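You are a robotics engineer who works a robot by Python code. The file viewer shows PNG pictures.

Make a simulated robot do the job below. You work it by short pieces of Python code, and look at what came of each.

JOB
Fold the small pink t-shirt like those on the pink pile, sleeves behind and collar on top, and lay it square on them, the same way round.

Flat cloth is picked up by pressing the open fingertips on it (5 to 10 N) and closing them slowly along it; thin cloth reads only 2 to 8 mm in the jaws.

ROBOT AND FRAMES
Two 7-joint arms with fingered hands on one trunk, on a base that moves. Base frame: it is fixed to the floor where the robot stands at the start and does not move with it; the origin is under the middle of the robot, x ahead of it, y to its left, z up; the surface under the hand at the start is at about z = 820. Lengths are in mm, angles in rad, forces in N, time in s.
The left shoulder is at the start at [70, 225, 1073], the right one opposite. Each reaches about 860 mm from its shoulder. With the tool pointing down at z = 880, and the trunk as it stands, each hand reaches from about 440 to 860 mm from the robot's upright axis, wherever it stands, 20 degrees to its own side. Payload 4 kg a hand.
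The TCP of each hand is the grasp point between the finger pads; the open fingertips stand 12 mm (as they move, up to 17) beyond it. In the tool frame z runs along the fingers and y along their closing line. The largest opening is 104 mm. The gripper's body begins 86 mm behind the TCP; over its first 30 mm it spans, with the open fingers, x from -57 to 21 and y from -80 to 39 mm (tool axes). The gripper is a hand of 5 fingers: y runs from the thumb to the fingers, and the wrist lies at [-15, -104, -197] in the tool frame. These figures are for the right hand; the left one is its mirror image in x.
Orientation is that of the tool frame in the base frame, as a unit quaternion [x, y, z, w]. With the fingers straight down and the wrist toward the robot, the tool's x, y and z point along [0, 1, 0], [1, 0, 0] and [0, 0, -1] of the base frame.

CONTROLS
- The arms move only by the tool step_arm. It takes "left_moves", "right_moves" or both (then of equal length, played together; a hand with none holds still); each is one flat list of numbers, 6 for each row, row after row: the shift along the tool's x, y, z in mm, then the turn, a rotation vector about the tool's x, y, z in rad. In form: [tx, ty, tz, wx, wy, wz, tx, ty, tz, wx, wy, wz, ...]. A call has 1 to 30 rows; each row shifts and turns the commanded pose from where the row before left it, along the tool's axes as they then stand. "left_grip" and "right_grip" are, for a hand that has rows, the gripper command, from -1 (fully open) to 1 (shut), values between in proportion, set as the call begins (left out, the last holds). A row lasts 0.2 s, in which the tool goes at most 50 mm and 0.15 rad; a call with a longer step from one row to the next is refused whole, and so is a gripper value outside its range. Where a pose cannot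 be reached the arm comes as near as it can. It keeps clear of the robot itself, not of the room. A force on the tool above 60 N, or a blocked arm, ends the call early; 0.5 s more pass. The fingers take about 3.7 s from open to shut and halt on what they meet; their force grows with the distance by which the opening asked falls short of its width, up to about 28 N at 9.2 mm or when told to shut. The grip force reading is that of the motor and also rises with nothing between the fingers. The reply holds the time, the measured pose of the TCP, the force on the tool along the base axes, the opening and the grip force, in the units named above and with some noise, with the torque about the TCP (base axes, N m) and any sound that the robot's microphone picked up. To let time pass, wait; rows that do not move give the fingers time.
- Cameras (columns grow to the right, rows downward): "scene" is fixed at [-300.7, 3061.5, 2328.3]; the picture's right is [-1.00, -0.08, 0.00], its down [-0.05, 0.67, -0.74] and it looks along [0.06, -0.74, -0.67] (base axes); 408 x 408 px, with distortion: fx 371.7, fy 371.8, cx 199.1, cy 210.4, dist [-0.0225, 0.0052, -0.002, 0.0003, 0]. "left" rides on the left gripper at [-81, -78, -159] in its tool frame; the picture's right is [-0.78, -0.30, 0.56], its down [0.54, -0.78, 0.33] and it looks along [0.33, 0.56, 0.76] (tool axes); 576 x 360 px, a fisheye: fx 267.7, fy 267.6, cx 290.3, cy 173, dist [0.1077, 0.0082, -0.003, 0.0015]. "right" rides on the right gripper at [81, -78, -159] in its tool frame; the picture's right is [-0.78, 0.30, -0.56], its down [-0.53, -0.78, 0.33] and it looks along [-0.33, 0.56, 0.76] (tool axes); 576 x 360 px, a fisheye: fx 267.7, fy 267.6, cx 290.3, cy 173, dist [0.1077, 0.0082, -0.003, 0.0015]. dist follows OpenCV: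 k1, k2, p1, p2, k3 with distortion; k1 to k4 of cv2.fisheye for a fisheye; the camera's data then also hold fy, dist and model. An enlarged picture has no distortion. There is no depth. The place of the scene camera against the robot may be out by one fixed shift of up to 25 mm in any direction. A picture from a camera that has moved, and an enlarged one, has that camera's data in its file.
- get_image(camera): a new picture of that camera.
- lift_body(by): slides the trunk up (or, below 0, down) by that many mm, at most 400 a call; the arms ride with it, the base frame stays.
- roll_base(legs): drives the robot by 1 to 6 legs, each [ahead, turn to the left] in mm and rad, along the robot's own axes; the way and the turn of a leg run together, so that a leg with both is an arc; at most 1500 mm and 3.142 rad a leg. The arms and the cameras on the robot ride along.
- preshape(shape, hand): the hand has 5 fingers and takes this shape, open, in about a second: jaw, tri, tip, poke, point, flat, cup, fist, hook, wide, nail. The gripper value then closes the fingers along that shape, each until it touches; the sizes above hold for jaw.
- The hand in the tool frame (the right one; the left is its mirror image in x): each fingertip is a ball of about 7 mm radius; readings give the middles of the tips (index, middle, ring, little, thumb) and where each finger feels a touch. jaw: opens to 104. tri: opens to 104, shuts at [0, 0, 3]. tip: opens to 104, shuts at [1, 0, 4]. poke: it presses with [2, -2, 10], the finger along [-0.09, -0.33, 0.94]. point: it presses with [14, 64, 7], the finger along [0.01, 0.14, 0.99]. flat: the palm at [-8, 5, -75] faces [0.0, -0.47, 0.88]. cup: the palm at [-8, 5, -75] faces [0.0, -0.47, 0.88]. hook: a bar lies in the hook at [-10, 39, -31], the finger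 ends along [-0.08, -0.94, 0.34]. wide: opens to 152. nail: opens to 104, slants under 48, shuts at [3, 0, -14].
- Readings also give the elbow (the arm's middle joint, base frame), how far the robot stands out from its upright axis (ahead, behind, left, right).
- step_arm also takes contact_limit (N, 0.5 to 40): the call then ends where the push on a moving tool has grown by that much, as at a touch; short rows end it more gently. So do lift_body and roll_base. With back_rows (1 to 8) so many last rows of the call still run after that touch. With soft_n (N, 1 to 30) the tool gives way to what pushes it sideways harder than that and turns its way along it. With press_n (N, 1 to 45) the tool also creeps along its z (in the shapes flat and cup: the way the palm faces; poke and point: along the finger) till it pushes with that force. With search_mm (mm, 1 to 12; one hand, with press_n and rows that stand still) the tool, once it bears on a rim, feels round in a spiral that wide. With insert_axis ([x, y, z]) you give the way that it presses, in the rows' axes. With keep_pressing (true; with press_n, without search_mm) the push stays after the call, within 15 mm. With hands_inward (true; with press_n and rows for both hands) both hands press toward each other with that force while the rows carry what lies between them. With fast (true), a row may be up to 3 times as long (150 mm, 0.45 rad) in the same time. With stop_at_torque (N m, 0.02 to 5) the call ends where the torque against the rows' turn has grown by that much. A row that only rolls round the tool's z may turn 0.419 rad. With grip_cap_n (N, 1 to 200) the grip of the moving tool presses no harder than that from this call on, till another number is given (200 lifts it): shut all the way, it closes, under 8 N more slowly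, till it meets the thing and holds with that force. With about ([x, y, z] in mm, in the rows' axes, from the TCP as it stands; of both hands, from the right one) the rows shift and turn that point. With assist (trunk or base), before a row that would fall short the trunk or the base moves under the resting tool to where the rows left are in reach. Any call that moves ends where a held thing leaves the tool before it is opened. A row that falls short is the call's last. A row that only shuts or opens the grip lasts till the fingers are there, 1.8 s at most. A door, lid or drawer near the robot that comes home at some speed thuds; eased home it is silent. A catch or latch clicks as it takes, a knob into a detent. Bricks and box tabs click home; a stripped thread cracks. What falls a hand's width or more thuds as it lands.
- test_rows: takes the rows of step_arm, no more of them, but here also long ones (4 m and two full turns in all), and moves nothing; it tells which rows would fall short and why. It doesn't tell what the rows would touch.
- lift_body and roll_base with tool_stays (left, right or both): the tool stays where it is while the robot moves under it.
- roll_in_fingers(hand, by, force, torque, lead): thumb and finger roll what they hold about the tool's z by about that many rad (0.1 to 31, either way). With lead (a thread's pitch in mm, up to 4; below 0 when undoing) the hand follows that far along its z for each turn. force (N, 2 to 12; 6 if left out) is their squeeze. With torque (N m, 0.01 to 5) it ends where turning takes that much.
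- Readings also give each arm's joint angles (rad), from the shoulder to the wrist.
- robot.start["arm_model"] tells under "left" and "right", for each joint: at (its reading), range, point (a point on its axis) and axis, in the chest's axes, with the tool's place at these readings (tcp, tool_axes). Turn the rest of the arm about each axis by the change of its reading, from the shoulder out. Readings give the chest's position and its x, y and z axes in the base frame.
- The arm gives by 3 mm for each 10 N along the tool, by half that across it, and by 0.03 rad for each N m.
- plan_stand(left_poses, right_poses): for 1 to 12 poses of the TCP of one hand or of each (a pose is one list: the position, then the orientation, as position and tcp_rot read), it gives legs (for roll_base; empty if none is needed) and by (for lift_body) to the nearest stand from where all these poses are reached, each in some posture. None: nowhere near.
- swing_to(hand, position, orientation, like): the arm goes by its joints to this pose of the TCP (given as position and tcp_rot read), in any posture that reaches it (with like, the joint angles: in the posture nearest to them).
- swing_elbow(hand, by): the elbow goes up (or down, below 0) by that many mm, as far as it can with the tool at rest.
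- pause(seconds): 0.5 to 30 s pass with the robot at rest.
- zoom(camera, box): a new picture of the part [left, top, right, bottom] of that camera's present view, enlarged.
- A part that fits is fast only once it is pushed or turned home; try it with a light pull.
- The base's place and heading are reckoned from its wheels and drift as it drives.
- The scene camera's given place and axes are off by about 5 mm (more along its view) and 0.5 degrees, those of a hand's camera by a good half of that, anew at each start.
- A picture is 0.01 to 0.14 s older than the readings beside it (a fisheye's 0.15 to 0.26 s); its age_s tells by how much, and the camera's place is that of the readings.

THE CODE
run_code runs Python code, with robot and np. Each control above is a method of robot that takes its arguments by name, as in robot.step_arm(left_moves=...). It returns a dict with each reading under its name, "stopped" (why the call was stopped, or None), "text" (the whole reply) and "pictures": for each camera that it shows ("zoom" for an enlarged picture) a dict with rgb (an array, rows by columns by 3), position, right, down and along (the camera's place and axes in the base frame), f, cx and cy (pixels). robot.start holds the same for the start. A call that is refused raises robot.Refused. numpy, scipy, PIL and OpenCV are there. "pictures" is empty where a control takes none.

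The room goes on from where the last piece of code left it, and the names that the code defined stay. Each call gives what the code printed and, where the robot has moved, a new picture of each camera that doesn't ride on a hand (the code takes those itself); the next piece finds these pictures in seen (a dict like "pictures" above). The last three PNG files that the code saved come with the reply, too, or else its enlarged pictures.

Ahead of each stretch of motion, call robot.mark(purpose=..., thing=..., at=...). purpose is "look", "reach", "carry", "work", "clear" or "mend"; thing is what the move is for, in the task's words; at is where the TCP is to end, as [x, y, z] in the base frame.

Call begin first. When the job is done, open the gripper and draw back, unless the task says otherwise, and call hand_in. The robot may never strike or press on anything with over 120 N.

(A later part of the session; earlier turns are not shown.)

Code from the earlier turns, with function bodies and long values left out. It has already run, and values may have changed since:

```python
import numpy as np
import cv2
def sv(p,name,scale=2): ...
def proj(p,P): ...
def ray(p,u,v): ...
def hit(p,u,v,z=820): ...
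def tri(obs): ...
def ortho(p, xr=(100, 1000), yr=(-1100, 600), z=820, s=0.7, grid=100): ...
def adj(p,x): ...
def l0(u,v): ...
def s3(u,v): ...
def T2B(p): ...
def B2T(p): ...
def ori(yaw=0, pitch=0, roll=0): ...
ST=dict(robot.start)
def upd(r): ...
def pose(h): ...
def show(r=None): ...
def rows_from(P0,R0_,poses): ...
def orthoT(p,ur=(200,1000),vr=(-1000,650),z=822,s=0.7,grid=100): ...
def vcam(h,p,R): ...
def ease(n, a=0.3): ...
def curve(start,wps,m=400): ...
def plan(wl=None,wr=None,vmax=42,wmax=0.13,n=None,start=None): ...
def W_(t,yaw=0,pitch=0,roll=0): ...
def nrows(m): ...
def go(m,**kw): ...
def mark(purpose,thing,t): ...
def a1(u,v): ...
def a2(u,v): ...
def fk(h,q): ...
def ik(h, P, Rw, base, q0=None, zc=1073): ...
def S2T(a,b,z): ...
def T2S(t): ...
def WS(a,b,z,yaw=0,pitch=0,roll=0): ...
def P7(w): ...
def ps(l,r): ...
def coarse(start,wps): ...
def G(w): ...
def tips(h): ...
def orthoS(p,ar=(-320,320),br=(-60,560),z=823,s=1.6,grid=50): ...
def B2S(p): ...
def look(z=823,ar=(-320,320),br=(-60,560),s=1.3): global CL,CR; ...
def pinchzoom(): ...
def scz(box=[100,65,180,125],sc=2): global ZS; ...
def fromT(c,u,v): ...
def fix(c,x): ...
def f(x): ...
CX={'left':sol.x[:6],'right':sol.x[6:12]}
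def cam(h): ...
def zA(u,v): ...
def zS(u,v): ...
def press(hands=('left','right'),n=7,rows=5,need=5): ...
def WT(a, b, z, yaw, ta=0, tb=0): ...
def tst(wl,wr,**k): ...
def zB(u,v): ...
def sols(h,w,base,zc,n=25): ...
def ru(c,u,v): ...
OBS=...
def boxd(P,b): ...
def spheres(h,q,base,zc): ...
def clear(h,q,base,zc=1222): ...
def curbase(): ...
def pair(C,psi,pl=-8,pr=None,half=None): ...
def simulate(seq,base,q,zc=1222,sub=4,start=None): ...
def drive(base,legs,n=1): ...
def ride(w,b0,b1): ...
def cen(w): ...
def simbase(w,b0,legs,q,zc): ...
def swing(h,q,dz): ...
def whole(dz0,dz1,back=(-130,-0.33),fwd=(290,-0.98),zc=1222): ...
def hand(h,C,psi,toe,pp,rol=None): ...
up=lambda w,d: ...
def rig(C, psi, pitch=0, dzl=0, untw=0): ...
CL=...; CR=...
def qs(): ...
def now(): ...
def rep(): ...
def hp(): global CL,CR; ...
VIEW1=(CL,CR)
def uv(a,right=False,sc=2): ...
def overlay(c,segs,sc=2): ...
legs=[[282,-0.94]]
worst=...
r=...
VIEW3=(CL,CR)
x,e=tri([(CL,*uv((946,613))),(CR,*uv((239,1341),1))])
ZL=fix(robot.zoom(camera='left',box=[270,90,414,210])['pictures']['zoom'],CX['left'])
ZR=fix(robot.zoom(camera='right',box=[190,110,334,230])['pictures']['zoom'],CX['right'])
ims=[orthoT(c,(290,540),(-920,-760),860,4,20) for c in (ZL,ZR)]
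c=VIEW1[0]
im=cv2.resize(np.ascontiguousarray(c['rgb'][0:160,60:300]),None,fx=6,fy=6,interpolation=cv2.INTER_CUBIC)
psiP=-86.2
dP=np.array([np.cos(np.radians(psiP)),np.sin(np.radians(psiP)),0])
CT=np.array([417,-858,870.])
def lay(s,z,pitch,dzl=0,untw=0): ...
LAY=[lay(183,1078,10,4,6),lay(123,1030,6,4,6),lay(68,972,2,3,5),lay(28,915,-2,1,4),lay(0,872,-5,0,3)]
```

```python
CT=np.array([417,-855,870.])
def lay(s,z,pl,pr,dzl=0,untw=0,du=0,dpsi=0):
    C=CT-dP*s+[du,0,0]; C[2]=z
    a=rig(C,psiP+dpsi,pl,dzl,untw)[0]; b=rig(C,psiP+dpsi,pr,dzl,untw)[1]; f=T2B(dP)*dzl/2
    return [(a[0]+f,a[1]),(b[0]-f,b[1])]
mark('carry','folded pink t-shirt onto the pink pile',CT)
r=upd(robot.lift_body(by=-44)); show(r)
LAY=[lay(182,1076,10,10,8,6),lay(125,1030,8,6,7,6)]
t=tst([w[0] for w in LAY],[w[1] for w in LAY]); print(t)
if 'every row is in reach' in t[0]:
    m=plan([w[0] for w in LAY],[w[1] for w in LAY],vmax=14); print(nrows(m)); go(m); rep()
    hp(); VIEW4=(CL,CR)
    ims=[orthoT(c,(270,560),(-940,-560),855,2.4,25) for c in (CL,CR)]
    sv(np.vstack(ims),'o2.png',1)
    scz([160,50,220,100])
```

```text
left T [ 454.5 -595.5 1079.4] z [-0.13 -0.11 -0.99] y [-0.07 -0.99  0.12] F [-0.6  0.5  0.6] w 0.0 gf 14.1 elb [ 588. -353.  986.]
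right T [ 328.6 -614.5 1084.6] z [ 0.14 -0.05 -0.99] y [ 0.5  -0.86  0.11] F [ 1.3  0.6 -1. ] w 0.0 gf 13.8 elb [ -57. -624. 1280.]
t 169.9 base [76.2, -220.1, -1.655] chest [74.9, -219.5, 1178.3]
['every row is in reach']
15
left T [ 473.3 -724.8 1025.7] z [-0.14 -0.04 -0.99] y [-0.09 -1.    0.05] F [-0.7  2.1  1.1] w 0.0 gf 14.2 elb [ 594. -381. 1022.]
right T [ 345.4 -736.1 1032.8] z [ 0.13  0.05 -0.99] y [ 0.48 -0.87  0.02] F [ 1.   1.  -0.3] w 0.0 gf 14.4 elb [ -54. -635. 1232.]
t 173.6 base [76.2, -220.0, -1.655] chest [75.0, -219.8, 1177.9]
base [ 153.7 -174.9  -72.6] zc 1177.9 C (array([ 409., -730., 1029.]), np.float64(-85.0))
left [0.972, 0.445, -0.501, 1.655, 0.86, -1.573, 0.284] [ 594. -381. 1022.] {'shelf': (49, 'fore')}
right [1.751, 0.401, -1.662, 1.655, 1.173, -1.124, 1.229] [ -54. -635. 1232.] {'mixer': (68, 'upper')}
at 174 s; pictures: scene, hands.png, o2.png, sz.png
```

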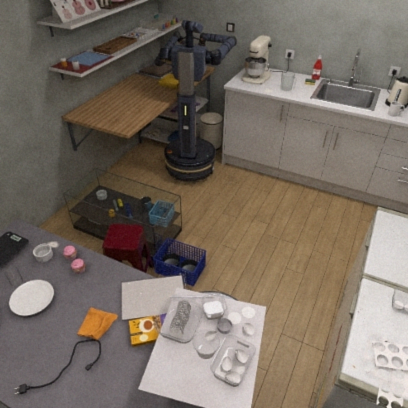

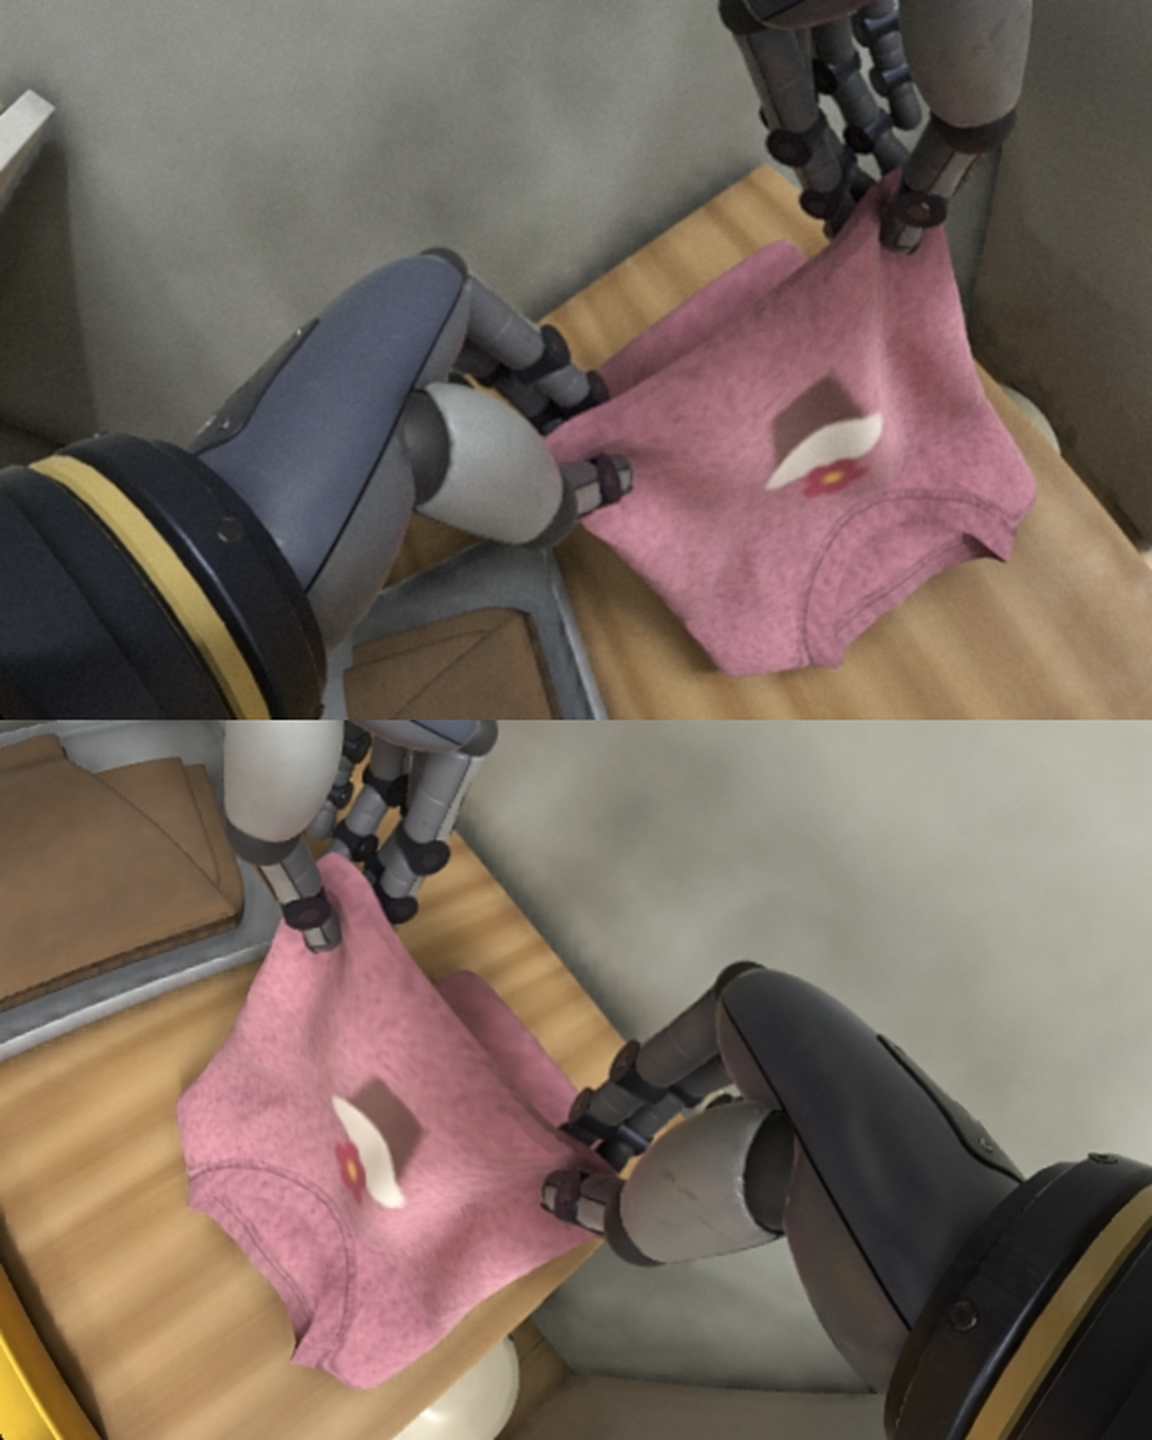

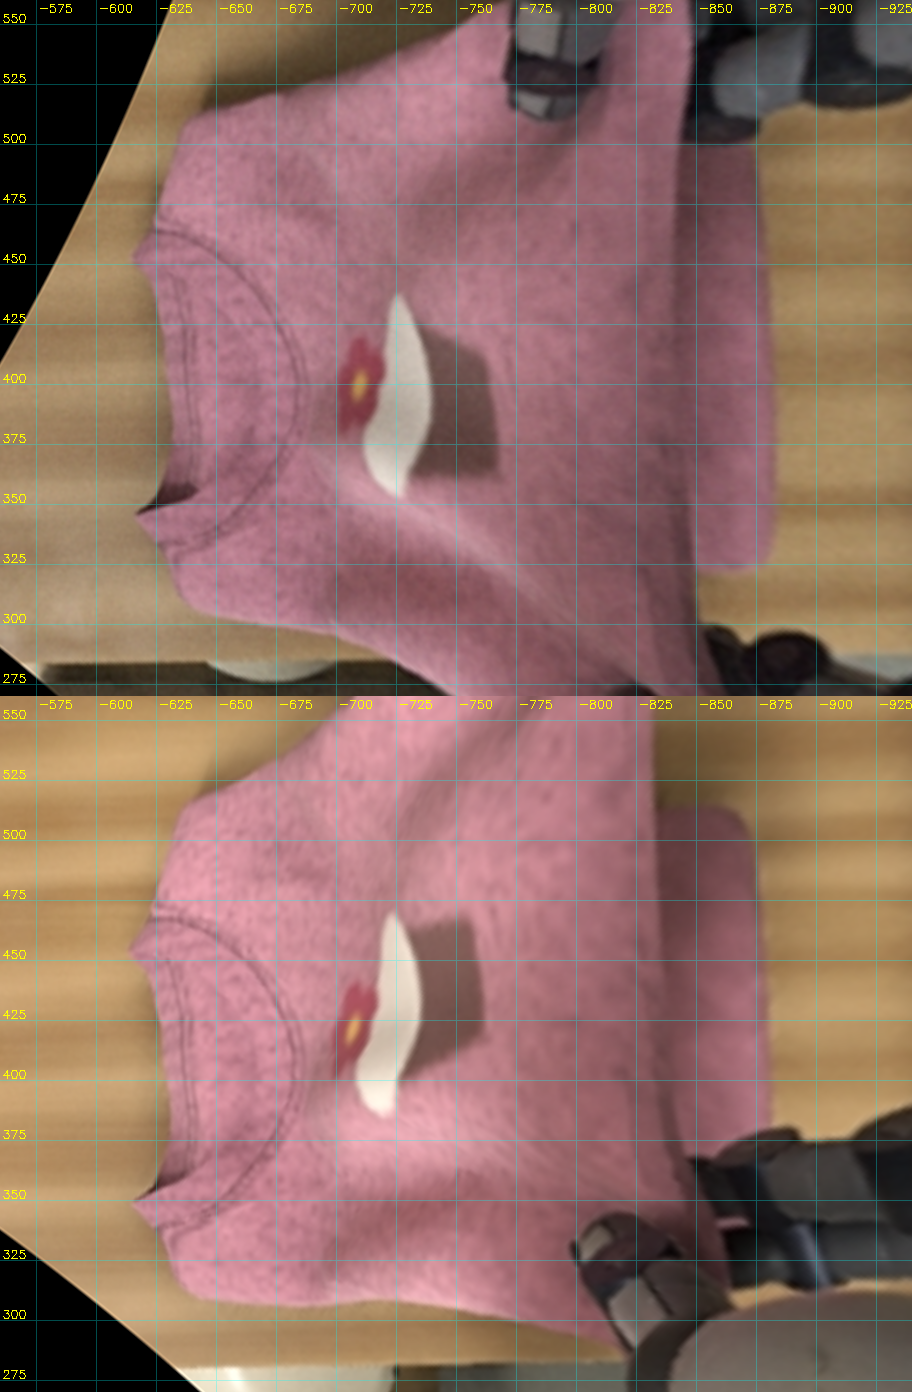

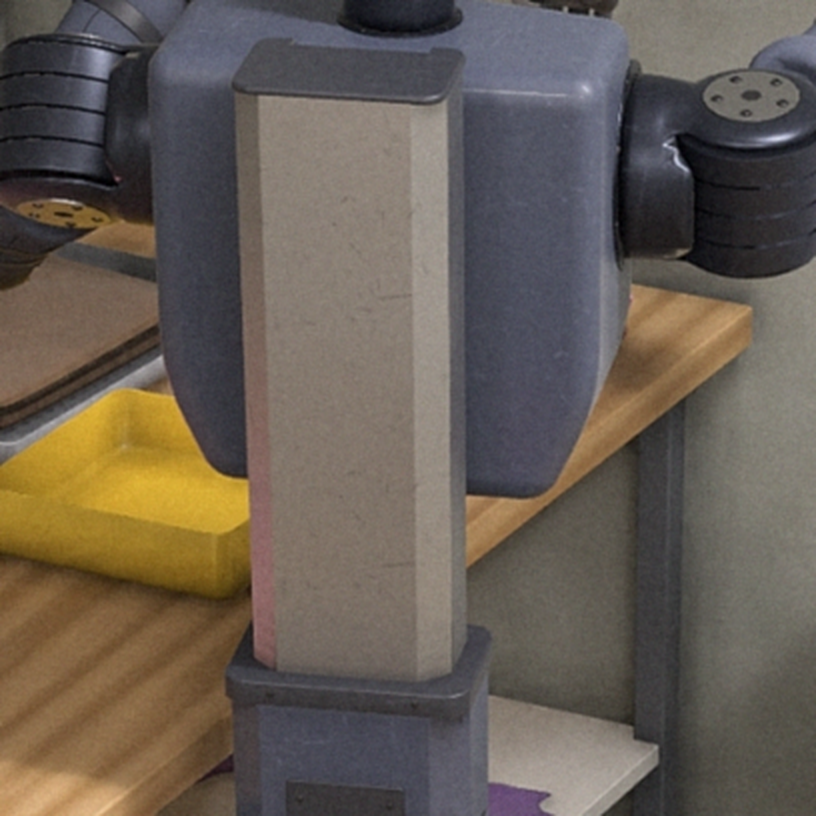

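```python
LAY=[lay(66,972,6,2,4,5,0.5),lay(18,912,4,-2,1,4,1)]
t=tst([w[0] for w in LAY],[w[1] for w in LAY]); print(t)
if 'every row is in reach' in t[0]:
    m=plan([w[0] for w in LAY],[w[1] for w in LAY],vmax=15); print(nrows(m)); go(m); rep()
    hp(); VIEW5=(CL,CR)
    ims=[orthoT(c,(270,560),(-940,-560),865,2.4,25) for c in (CL,CR)]
    sv(np.vstack(ims),'o2.png',1)
```

```text
['every row is in reach']
15
left T [ 480.4 -828.9  911.1] z [-0.13  0.03 -0.99] y [-0.08 -1.   -0.02] F [-1.8  2.7  1.9] w 0.0 gf 14.4 elb [ 536. -430. 1031.]
right T [ 353.1 -845.   913.4] z [ 0.11  0.19 -0.98] y [ 0.51 -0.85 -0.1 ] F [ 1.   0.6 -0.1] w 0.0 gf 14.0 elb [   3. -636. 1151.]
t 177.2 base [76.2, -220.0, -1.655] chest [74.9, -219.8, 1178.1]
base [ 153.7 -174.9  -72.6] zc 1178.1 C (array([ 417., -837.,  912.]), np.float64(-82.8))
left [1.051, 0.229, -0.6, 1.005, 0.784, -1.239, 0.021] [ 536. -430. 1031.] {}
right [1.491, 0.234, -1.642, 1.002, 1.382, -0.902, 0.682] [   3. -636. 1151.] {'wall': (52, 'hand')}
at 178 s; pictures: scene, hands.png, o2.png
```

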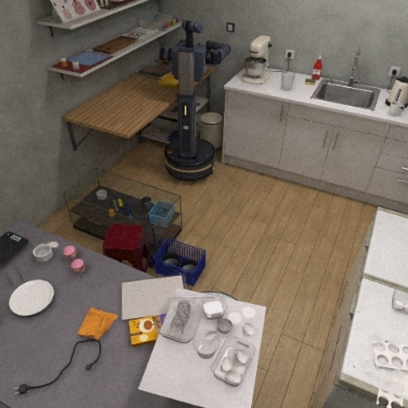

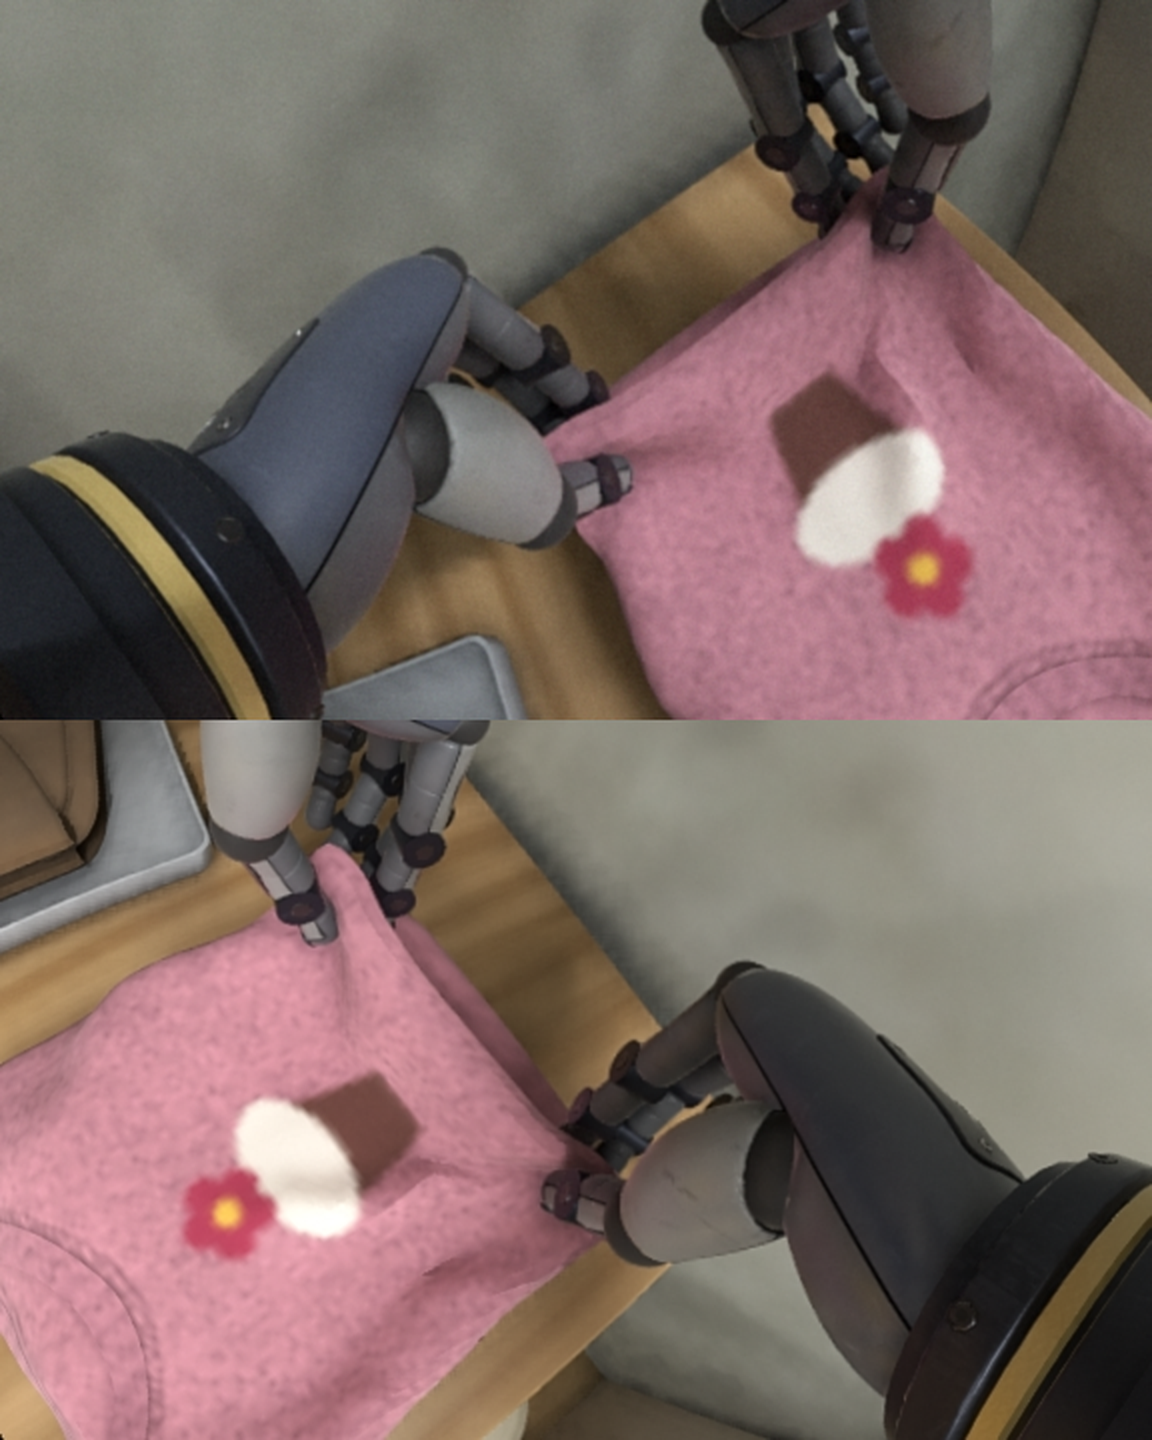

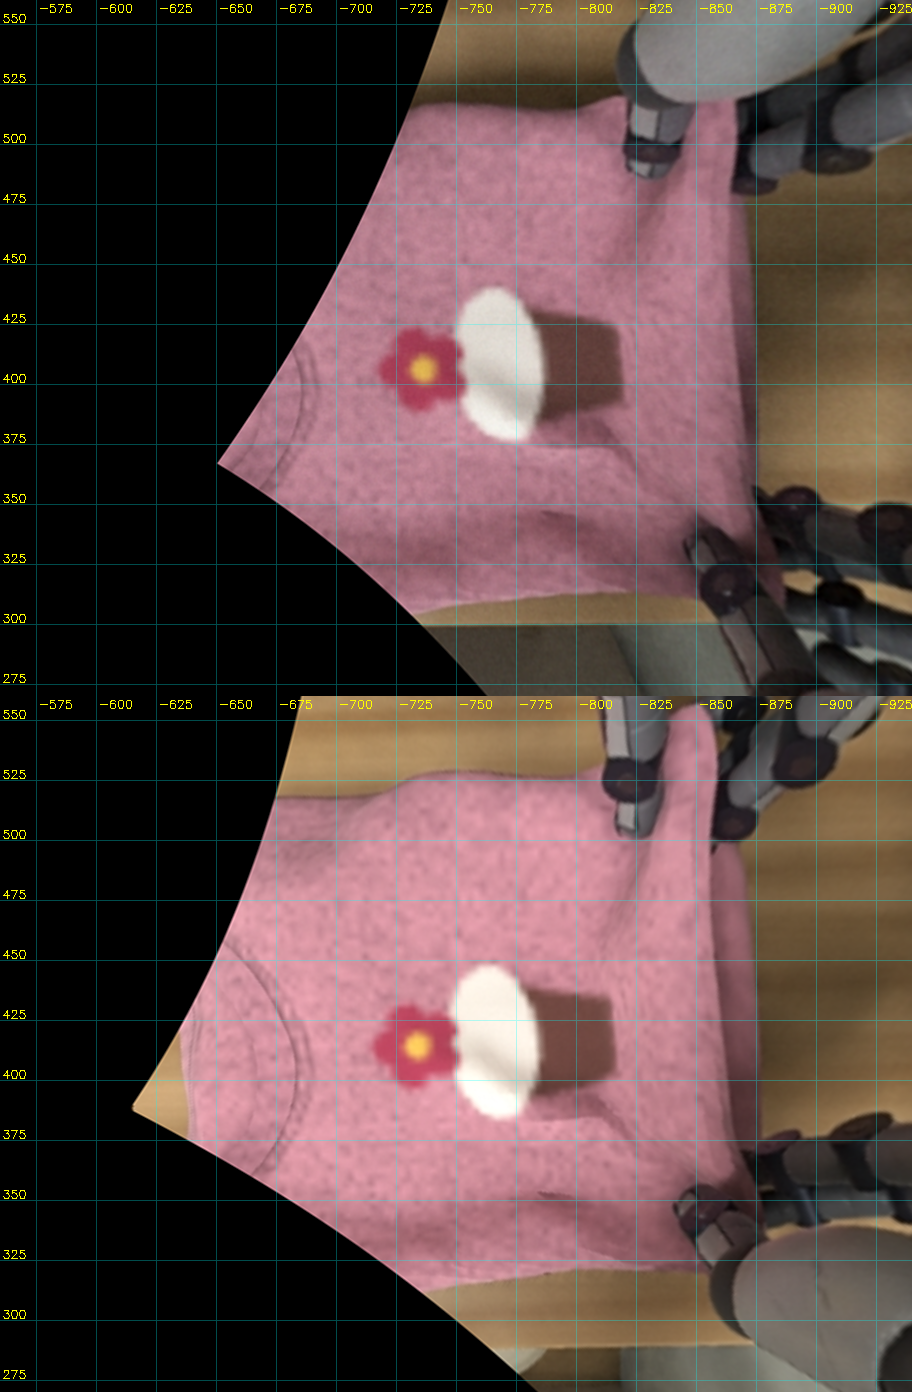

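```python
x,e=tri([(CL,*uv((922,568))),(CR,*uv((227,1213),1))]); print('dot',B2T(x).round(1),np.round(e,1))
LAY=[lay(2,893,4,-3,0,4,1,-0.5),lay(-1,875,4,-4,0,4,1,-0.5)]
t=tst([w[0] for w in LAY],[w[1] for w in LAY]); print(t)
if 'every row is in reach' in t[0]:
    m=plan([w[0] for w in LAY],[w[1] for w in LAY],vmax=10); print(nrows(m)); go(m); rep()
    hp(); VIEW6=(CL,CR)
    ims=[orthoT(c,(270,560),(-940,-560),875,2.4,25) for c in (CL,CR)]
    sv(np.vstack(ims),'o2.png',1)
    for h in('left','right'): print(h,[B2T(t).round().tolist() for t in tips(h)])
```

```text
dot [ 409.1 -737.8  888.1] [0.1 0.1]
['every row is in reach']
6
left T [ 481.1 -847.9  879.5] z [-0.14  0.02 -0.99] y [-0.09 -1.   -0.01] F [-0.3  1.6  8.4] w 0.0 gf 13.8 elb [ 518. -443. 1037.]
right T [ 353.2 -864.2  879.3] z [ 0.13  0.23 -0.97] y [ 0.51 -0.85 -0.13] F [-0.8 -0.2  6.8] w 0.0 gf 13.5 elb [  31. -628. 1125.]
t 179.1 base [76.2, -220.0, -1.655] chest [74.8, -218.0, 1178.3]
base [ 153.7 -174.9  -72.6] zc 1178.3 C (array([ 417., -856.,  879.]), np.float64(-82.7))
left [1.075, 0.164, -0.597, 0.803, 0.798, -1.119, -0.086] [ 518. -443. 1037.] {'wall': (62, 'hand')}
right [1.41, 0.145, -1.587, 0.757, 1.459, -0.881, 0.492] [  31. -628. 1125.] {'wall': (29, 'hand')}
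left [[472.0, -853.0, 875.0], [491.0, -852.0, 872.0], [508.0, -851.0, 874.0], [525.0, -853.0, 885.0], [481.0, -834.0, 877.0]]
right [[362.0, -868.0, 875.0], [347.0, -872.0, 871.0], [330.0, -877.0, 872.0], [316.0, -888.0, 881.0], [350.0, -853.0, 877.0]]
at 179 s; pictures: scene, hands.png, o2.png
```

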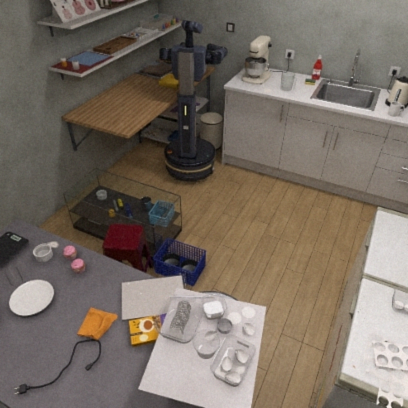

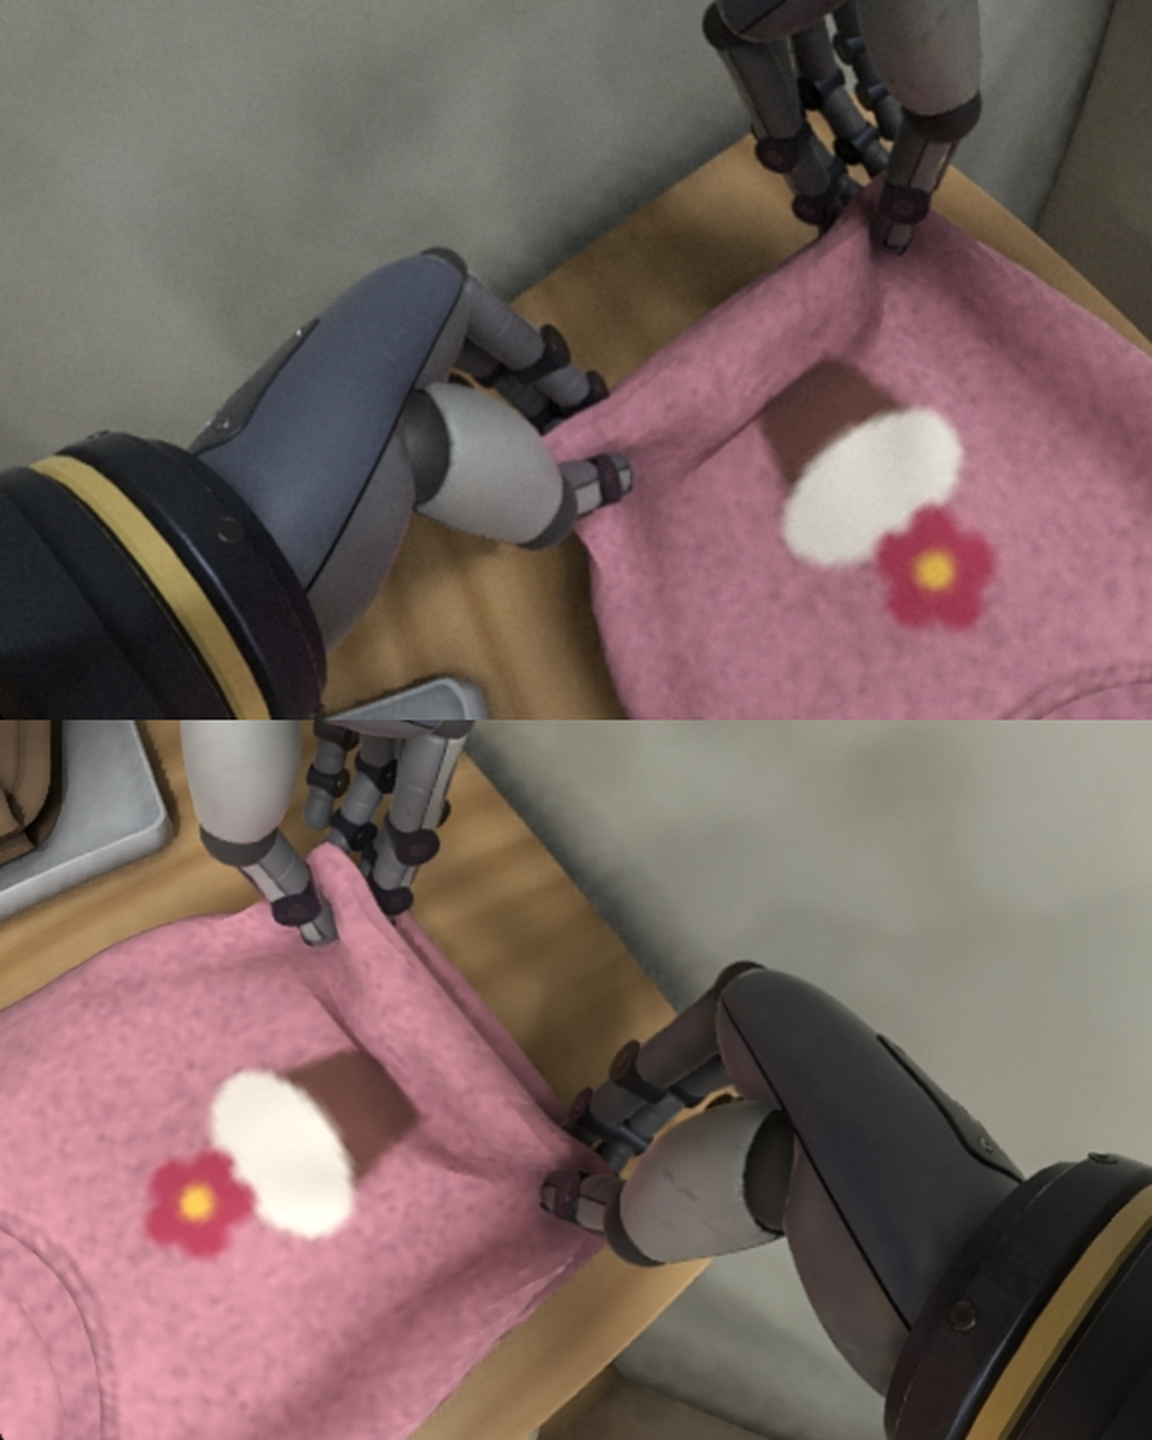

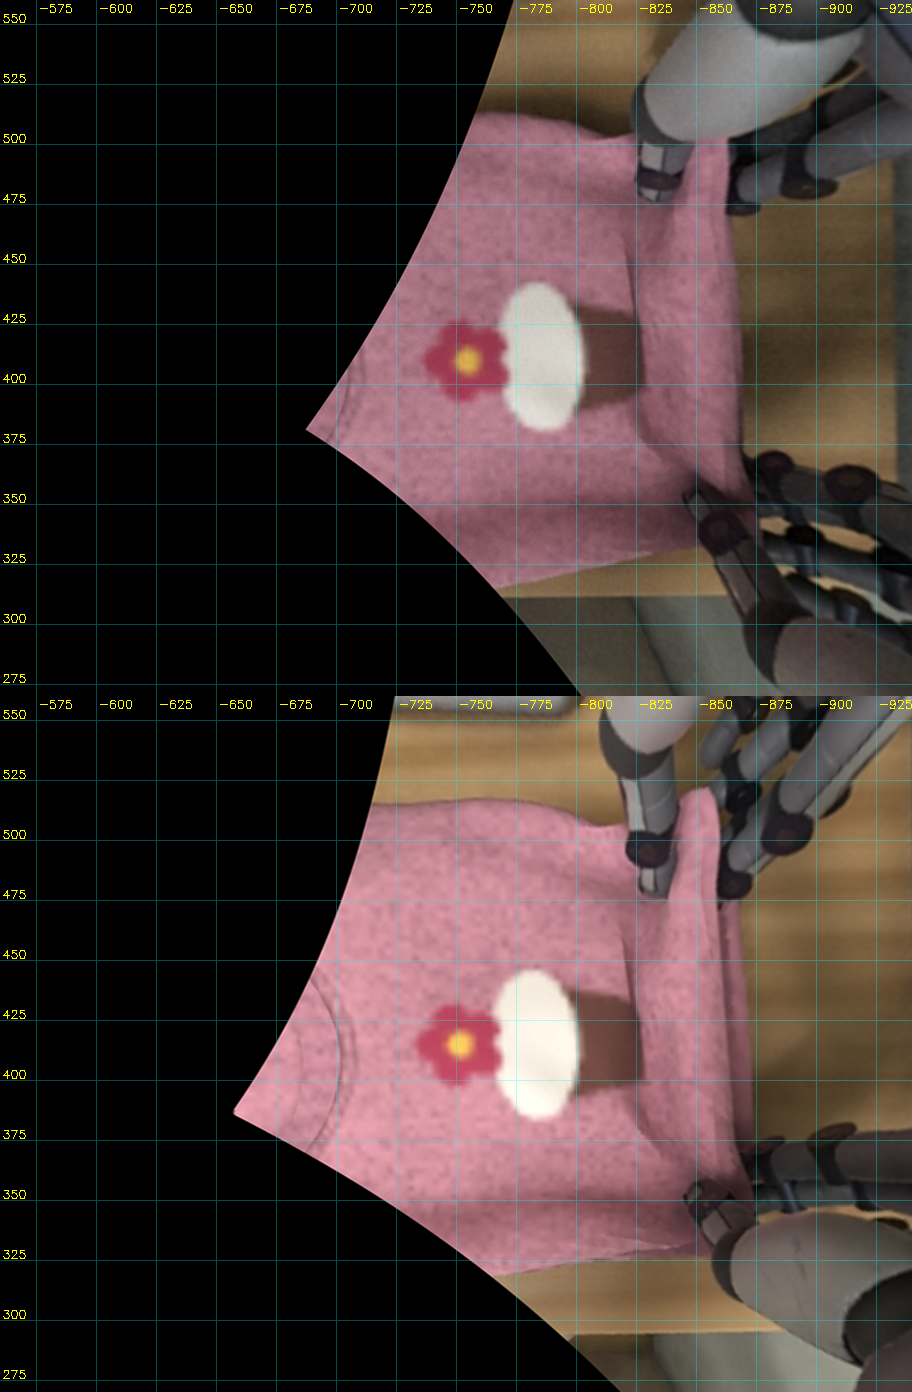

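```python
mark('clear','folded pink t-shirt on the pink pile',[417,-875,884])
rows=[0,0,-3,0,0,0]+[0,1.5,-2.5,0,0,0]+[0,2.7,-0.3,0,0,0]*6+[0]*6*1
print([l for l in robot.test_rows(left_moves=rows,right_moves=rows)['text'].split('\n') if 'fingertips' not in l])
r=upd(robot.step_arm(left_moves=rows,right_moves=rows,left_grip=G(44),right_grip=G(44))); show(r); rep()
hp()
ims=[orthoT(c,(270,560),(-940,-560),880,2.4,25) for c in (CL,CR)]
sv(np.vstack(ims),'o2.png',1)
for h in('left','right'): print(h,[B2T(t).round().tolist() for t in tips(h)])
```

```text
['every row is in reach']
left T [ 481.1 -865.8  881.6] z [-0.14  0.03 -0.99] y [-0.09 -1.   -0.02] F [-0.2  2.6  0.2] w 44.4 gf 0.1 elb [ 503. -460. 1060.]
right T [ 361.5 -880.9  880.1] z [ 0.12  0.23 -0.97] y [ 0.51 -0.85 -0.14] F [-0.5  0.3 -0.5] w 44.8 gf 0.1 elb [  63. -619. 1124.]
t 181.8 base [76.2, -220.0, -1.655] chest [74.8, -219.6, 1178.1]
base [ 153.7 -174.9  -72.6] zc 1178.1 C (array([ 421., -873.,  881.]), np.float64(-82.8))
left [1.154, 0.105, -0.59, 0.63, 0.812, -1.075, -0.152] [ 503. -460. 1060.] {'wall': (45, 'hand')}
right [1.403, 0.045, -1.538, 0.55, 1.506, -0.897, 0.351] [  63. -619. 1124.] {'wall': (14, 'hand')}
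left [[472.0, -894.0, 878.0], [489.0, -895.0, 875.0], [506.0, -898.0, 877.0], [521.0, -900.0, 887.0], [484.0, -836.0, 879.0]]
right [[382.0, -901.0, 874.0], [367.0, -909.0, 869.0], [354.0, -919.0, 871.0], [339.0, -931.0, 878.0], [346.0, -855.0, 881.0]]
at 182 s; pictures: scene, hands.png, o2.png
```

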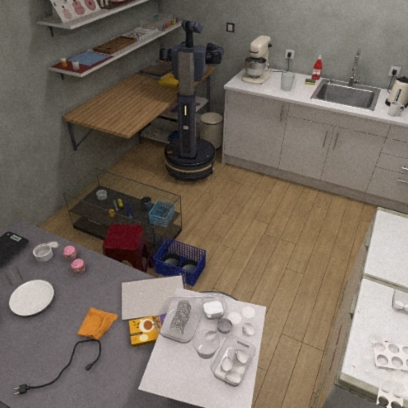

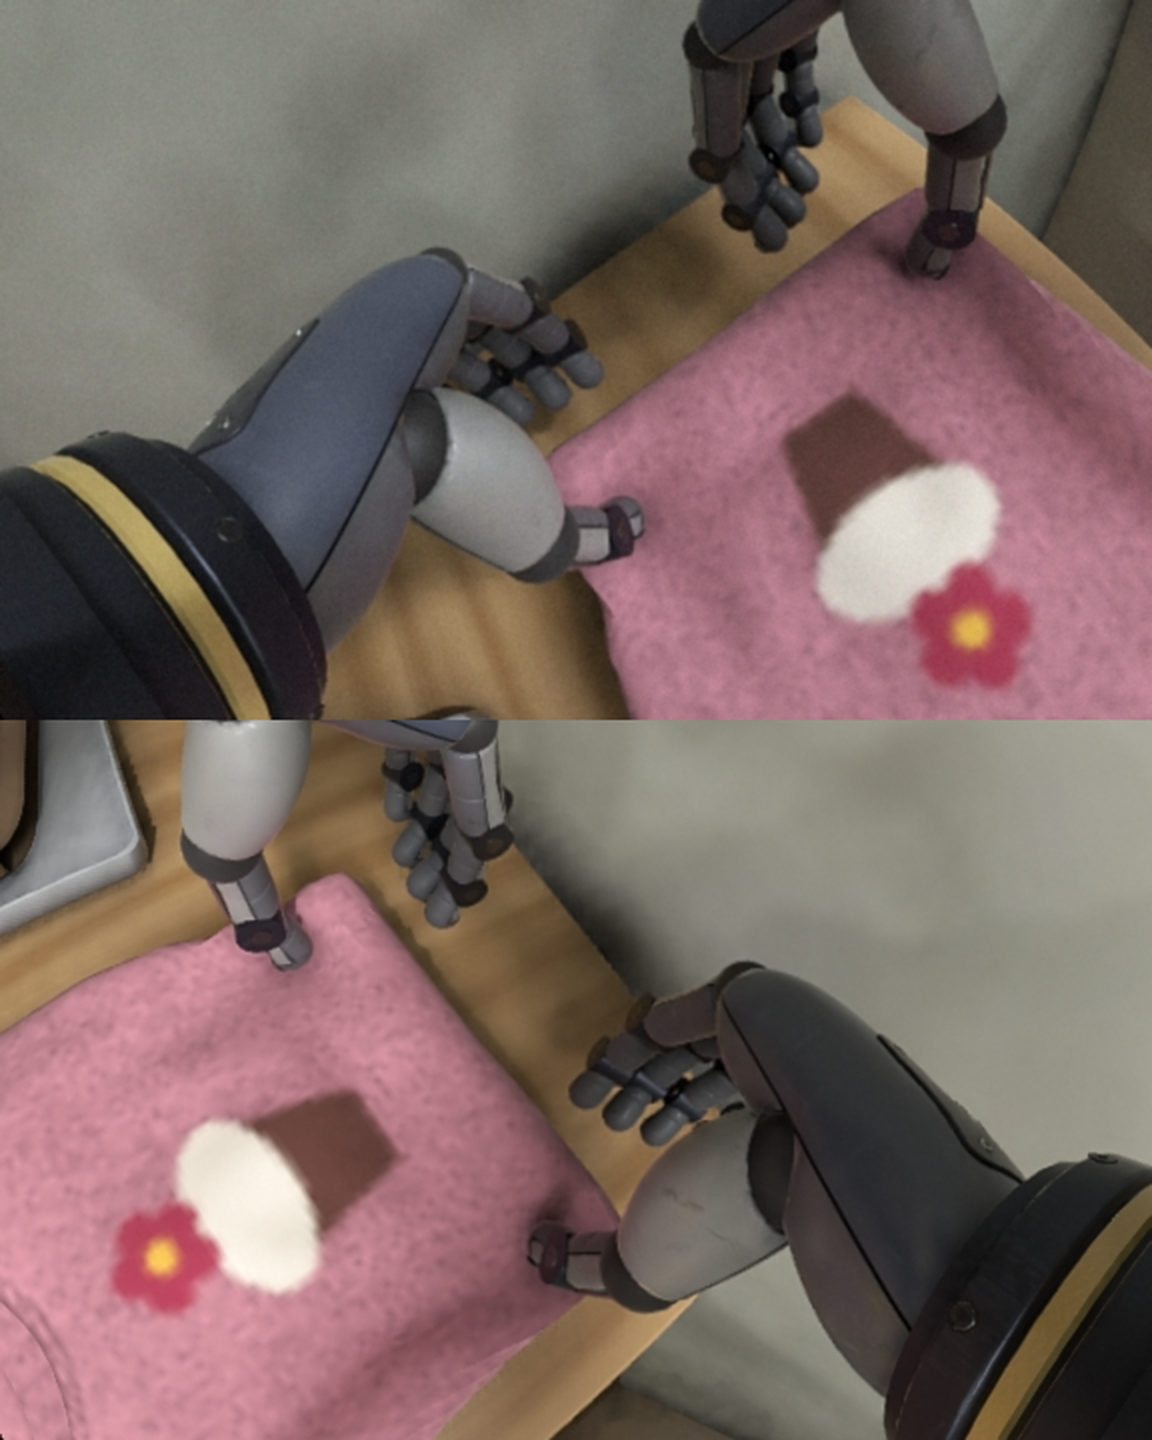

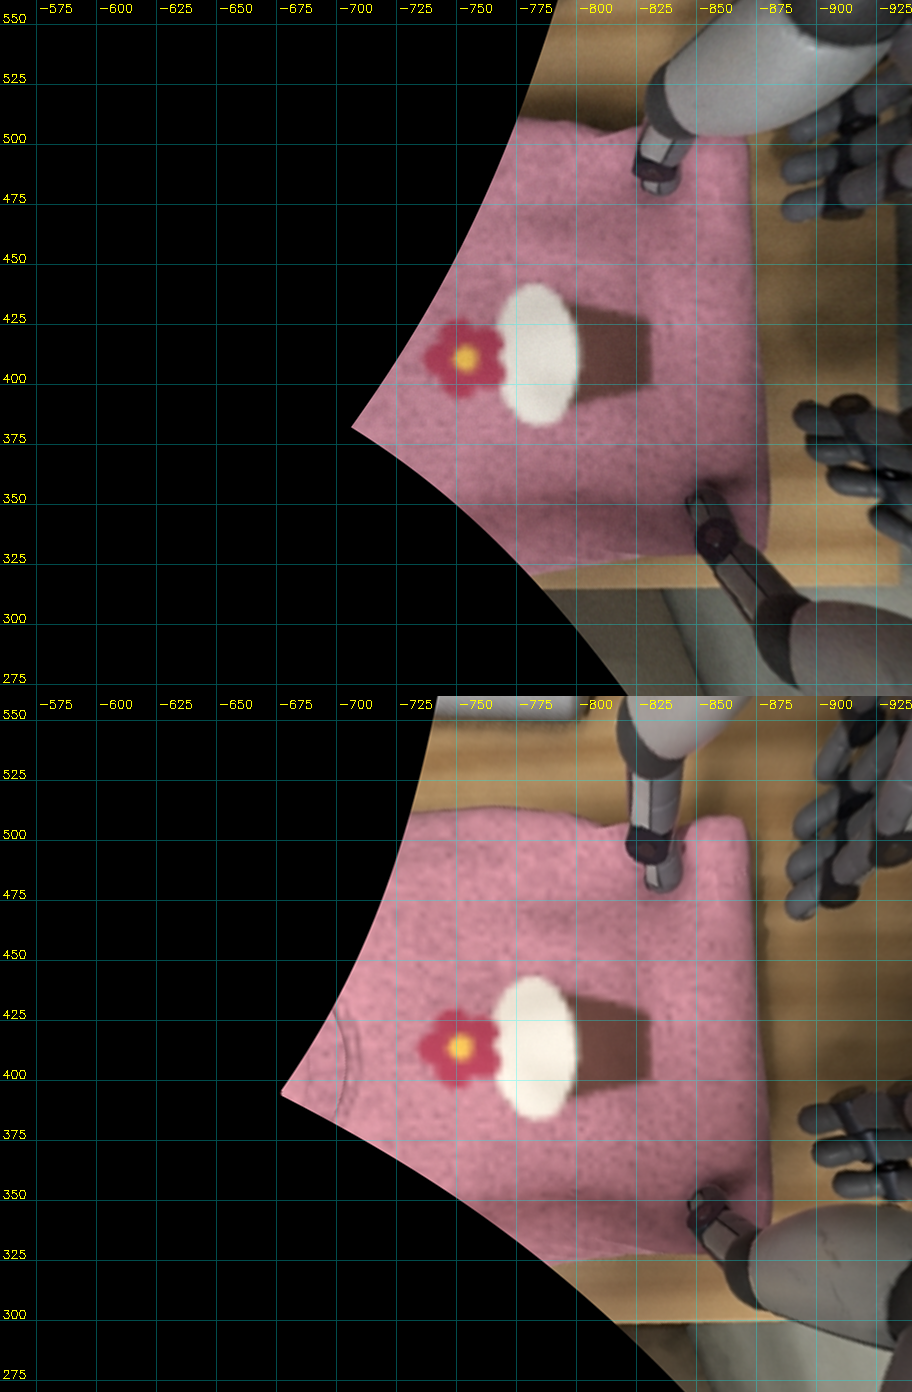

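```python
w0=now()
UP=[[up(w,[0,2,40]) for w in w0], lay(75,1000,4,2,0,0)]
q=simulate(UP,curbase(),qs(),zc=1178,start=w0)
t=tst([w[0] for w in UP],[w[1] for w in UP]); print(t)
if 'every row is in reach' in t[0]:
    mark('clear','folded pink t-shirt on the pink pile',[412,-780,1000])
    m=plan([w[0] for w in UP],[w[1] for w in UP],vmax=26); print(nrows(m)); go(m); rep()
    hp(); VIEW7=(CL,CR)
    ims=[orthoT(c,(270,560),(-940,-560),880,2.4,25) for c in (CL,CR)]
    sv(np.vstack(ims),'o2.png',1)
```

```text
left [ 481. -864.  922.] [ 1.18  0.13 -0.59  0.72  0.81 -1.17 -0.09] err 0 elb [ 513. -461. 1069.] wr [ 533. -767. 1116.] {'wall': (46, 'hand')}
  right [ 362. -879.  920.] [ 1.47  0.08 -1.54  0.63  1.51 -0.96  0.4 ] err 0 elb [  51. -625. 1144.] wr [ 272. -842. 1122.] {'wall': (14, 'hand')}
  left [ 476. -771. 1000.] [ 1.05  0.35 -0.55  1.38  0.83 -1.51  0.19] err 0 elb [ 571. -411. 1035.] wr [ 527. -674. 1195.] {'shelf': (56, 'fore')}
  right [ 348. -789. 1000.] [ 1.62  0.36 -1.6   1.37  1.3  -1.03  0.85] err 0 elb [ -40. -639. 1195.] wr [ 255. -737. 1197.] {'wall': (40, 'hand')}
['every row is in reach']
10
left T [ 475.7 -770.5  998.9] z [-0.14  0.02 -0.99] y [-0.08 -1.   -0.01] F [ 0.6 -0.3  0.7] w 44.4 gf 0.0 elb [ 572. -408. 1035.]
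right T [ 349.2 -787.5  999.1] z [ 0.11  0.13 -0.99] y [ 0.57 -0.82 -0.04] F [ 0.4 -0.7 -0.6] w 44.1 gf 0.0 elb [ -39. -639. 1204.]
t 184.6 base [76.2, -220.0, -1.655] chest [75.2, -219.5, 1178.7]
base [ 153.7 -174.9  -72.6] zc 1178.7 C (array([ 412., -779.,  999.]), np.float64(-82.3))
left [1.042, 0.353, -0.555, 1.391, 0.829, -1.501, 0.199] [ 572. -408. 1035.] {'shelf': (57, 'fore')}
right [1.655, 0.361, -1.648, 1.377, 1.33, -1.0, 0.869] [ -39. -639. 1204.] {}
at 185 s; pictures: scene, hands.png, o2.png
```

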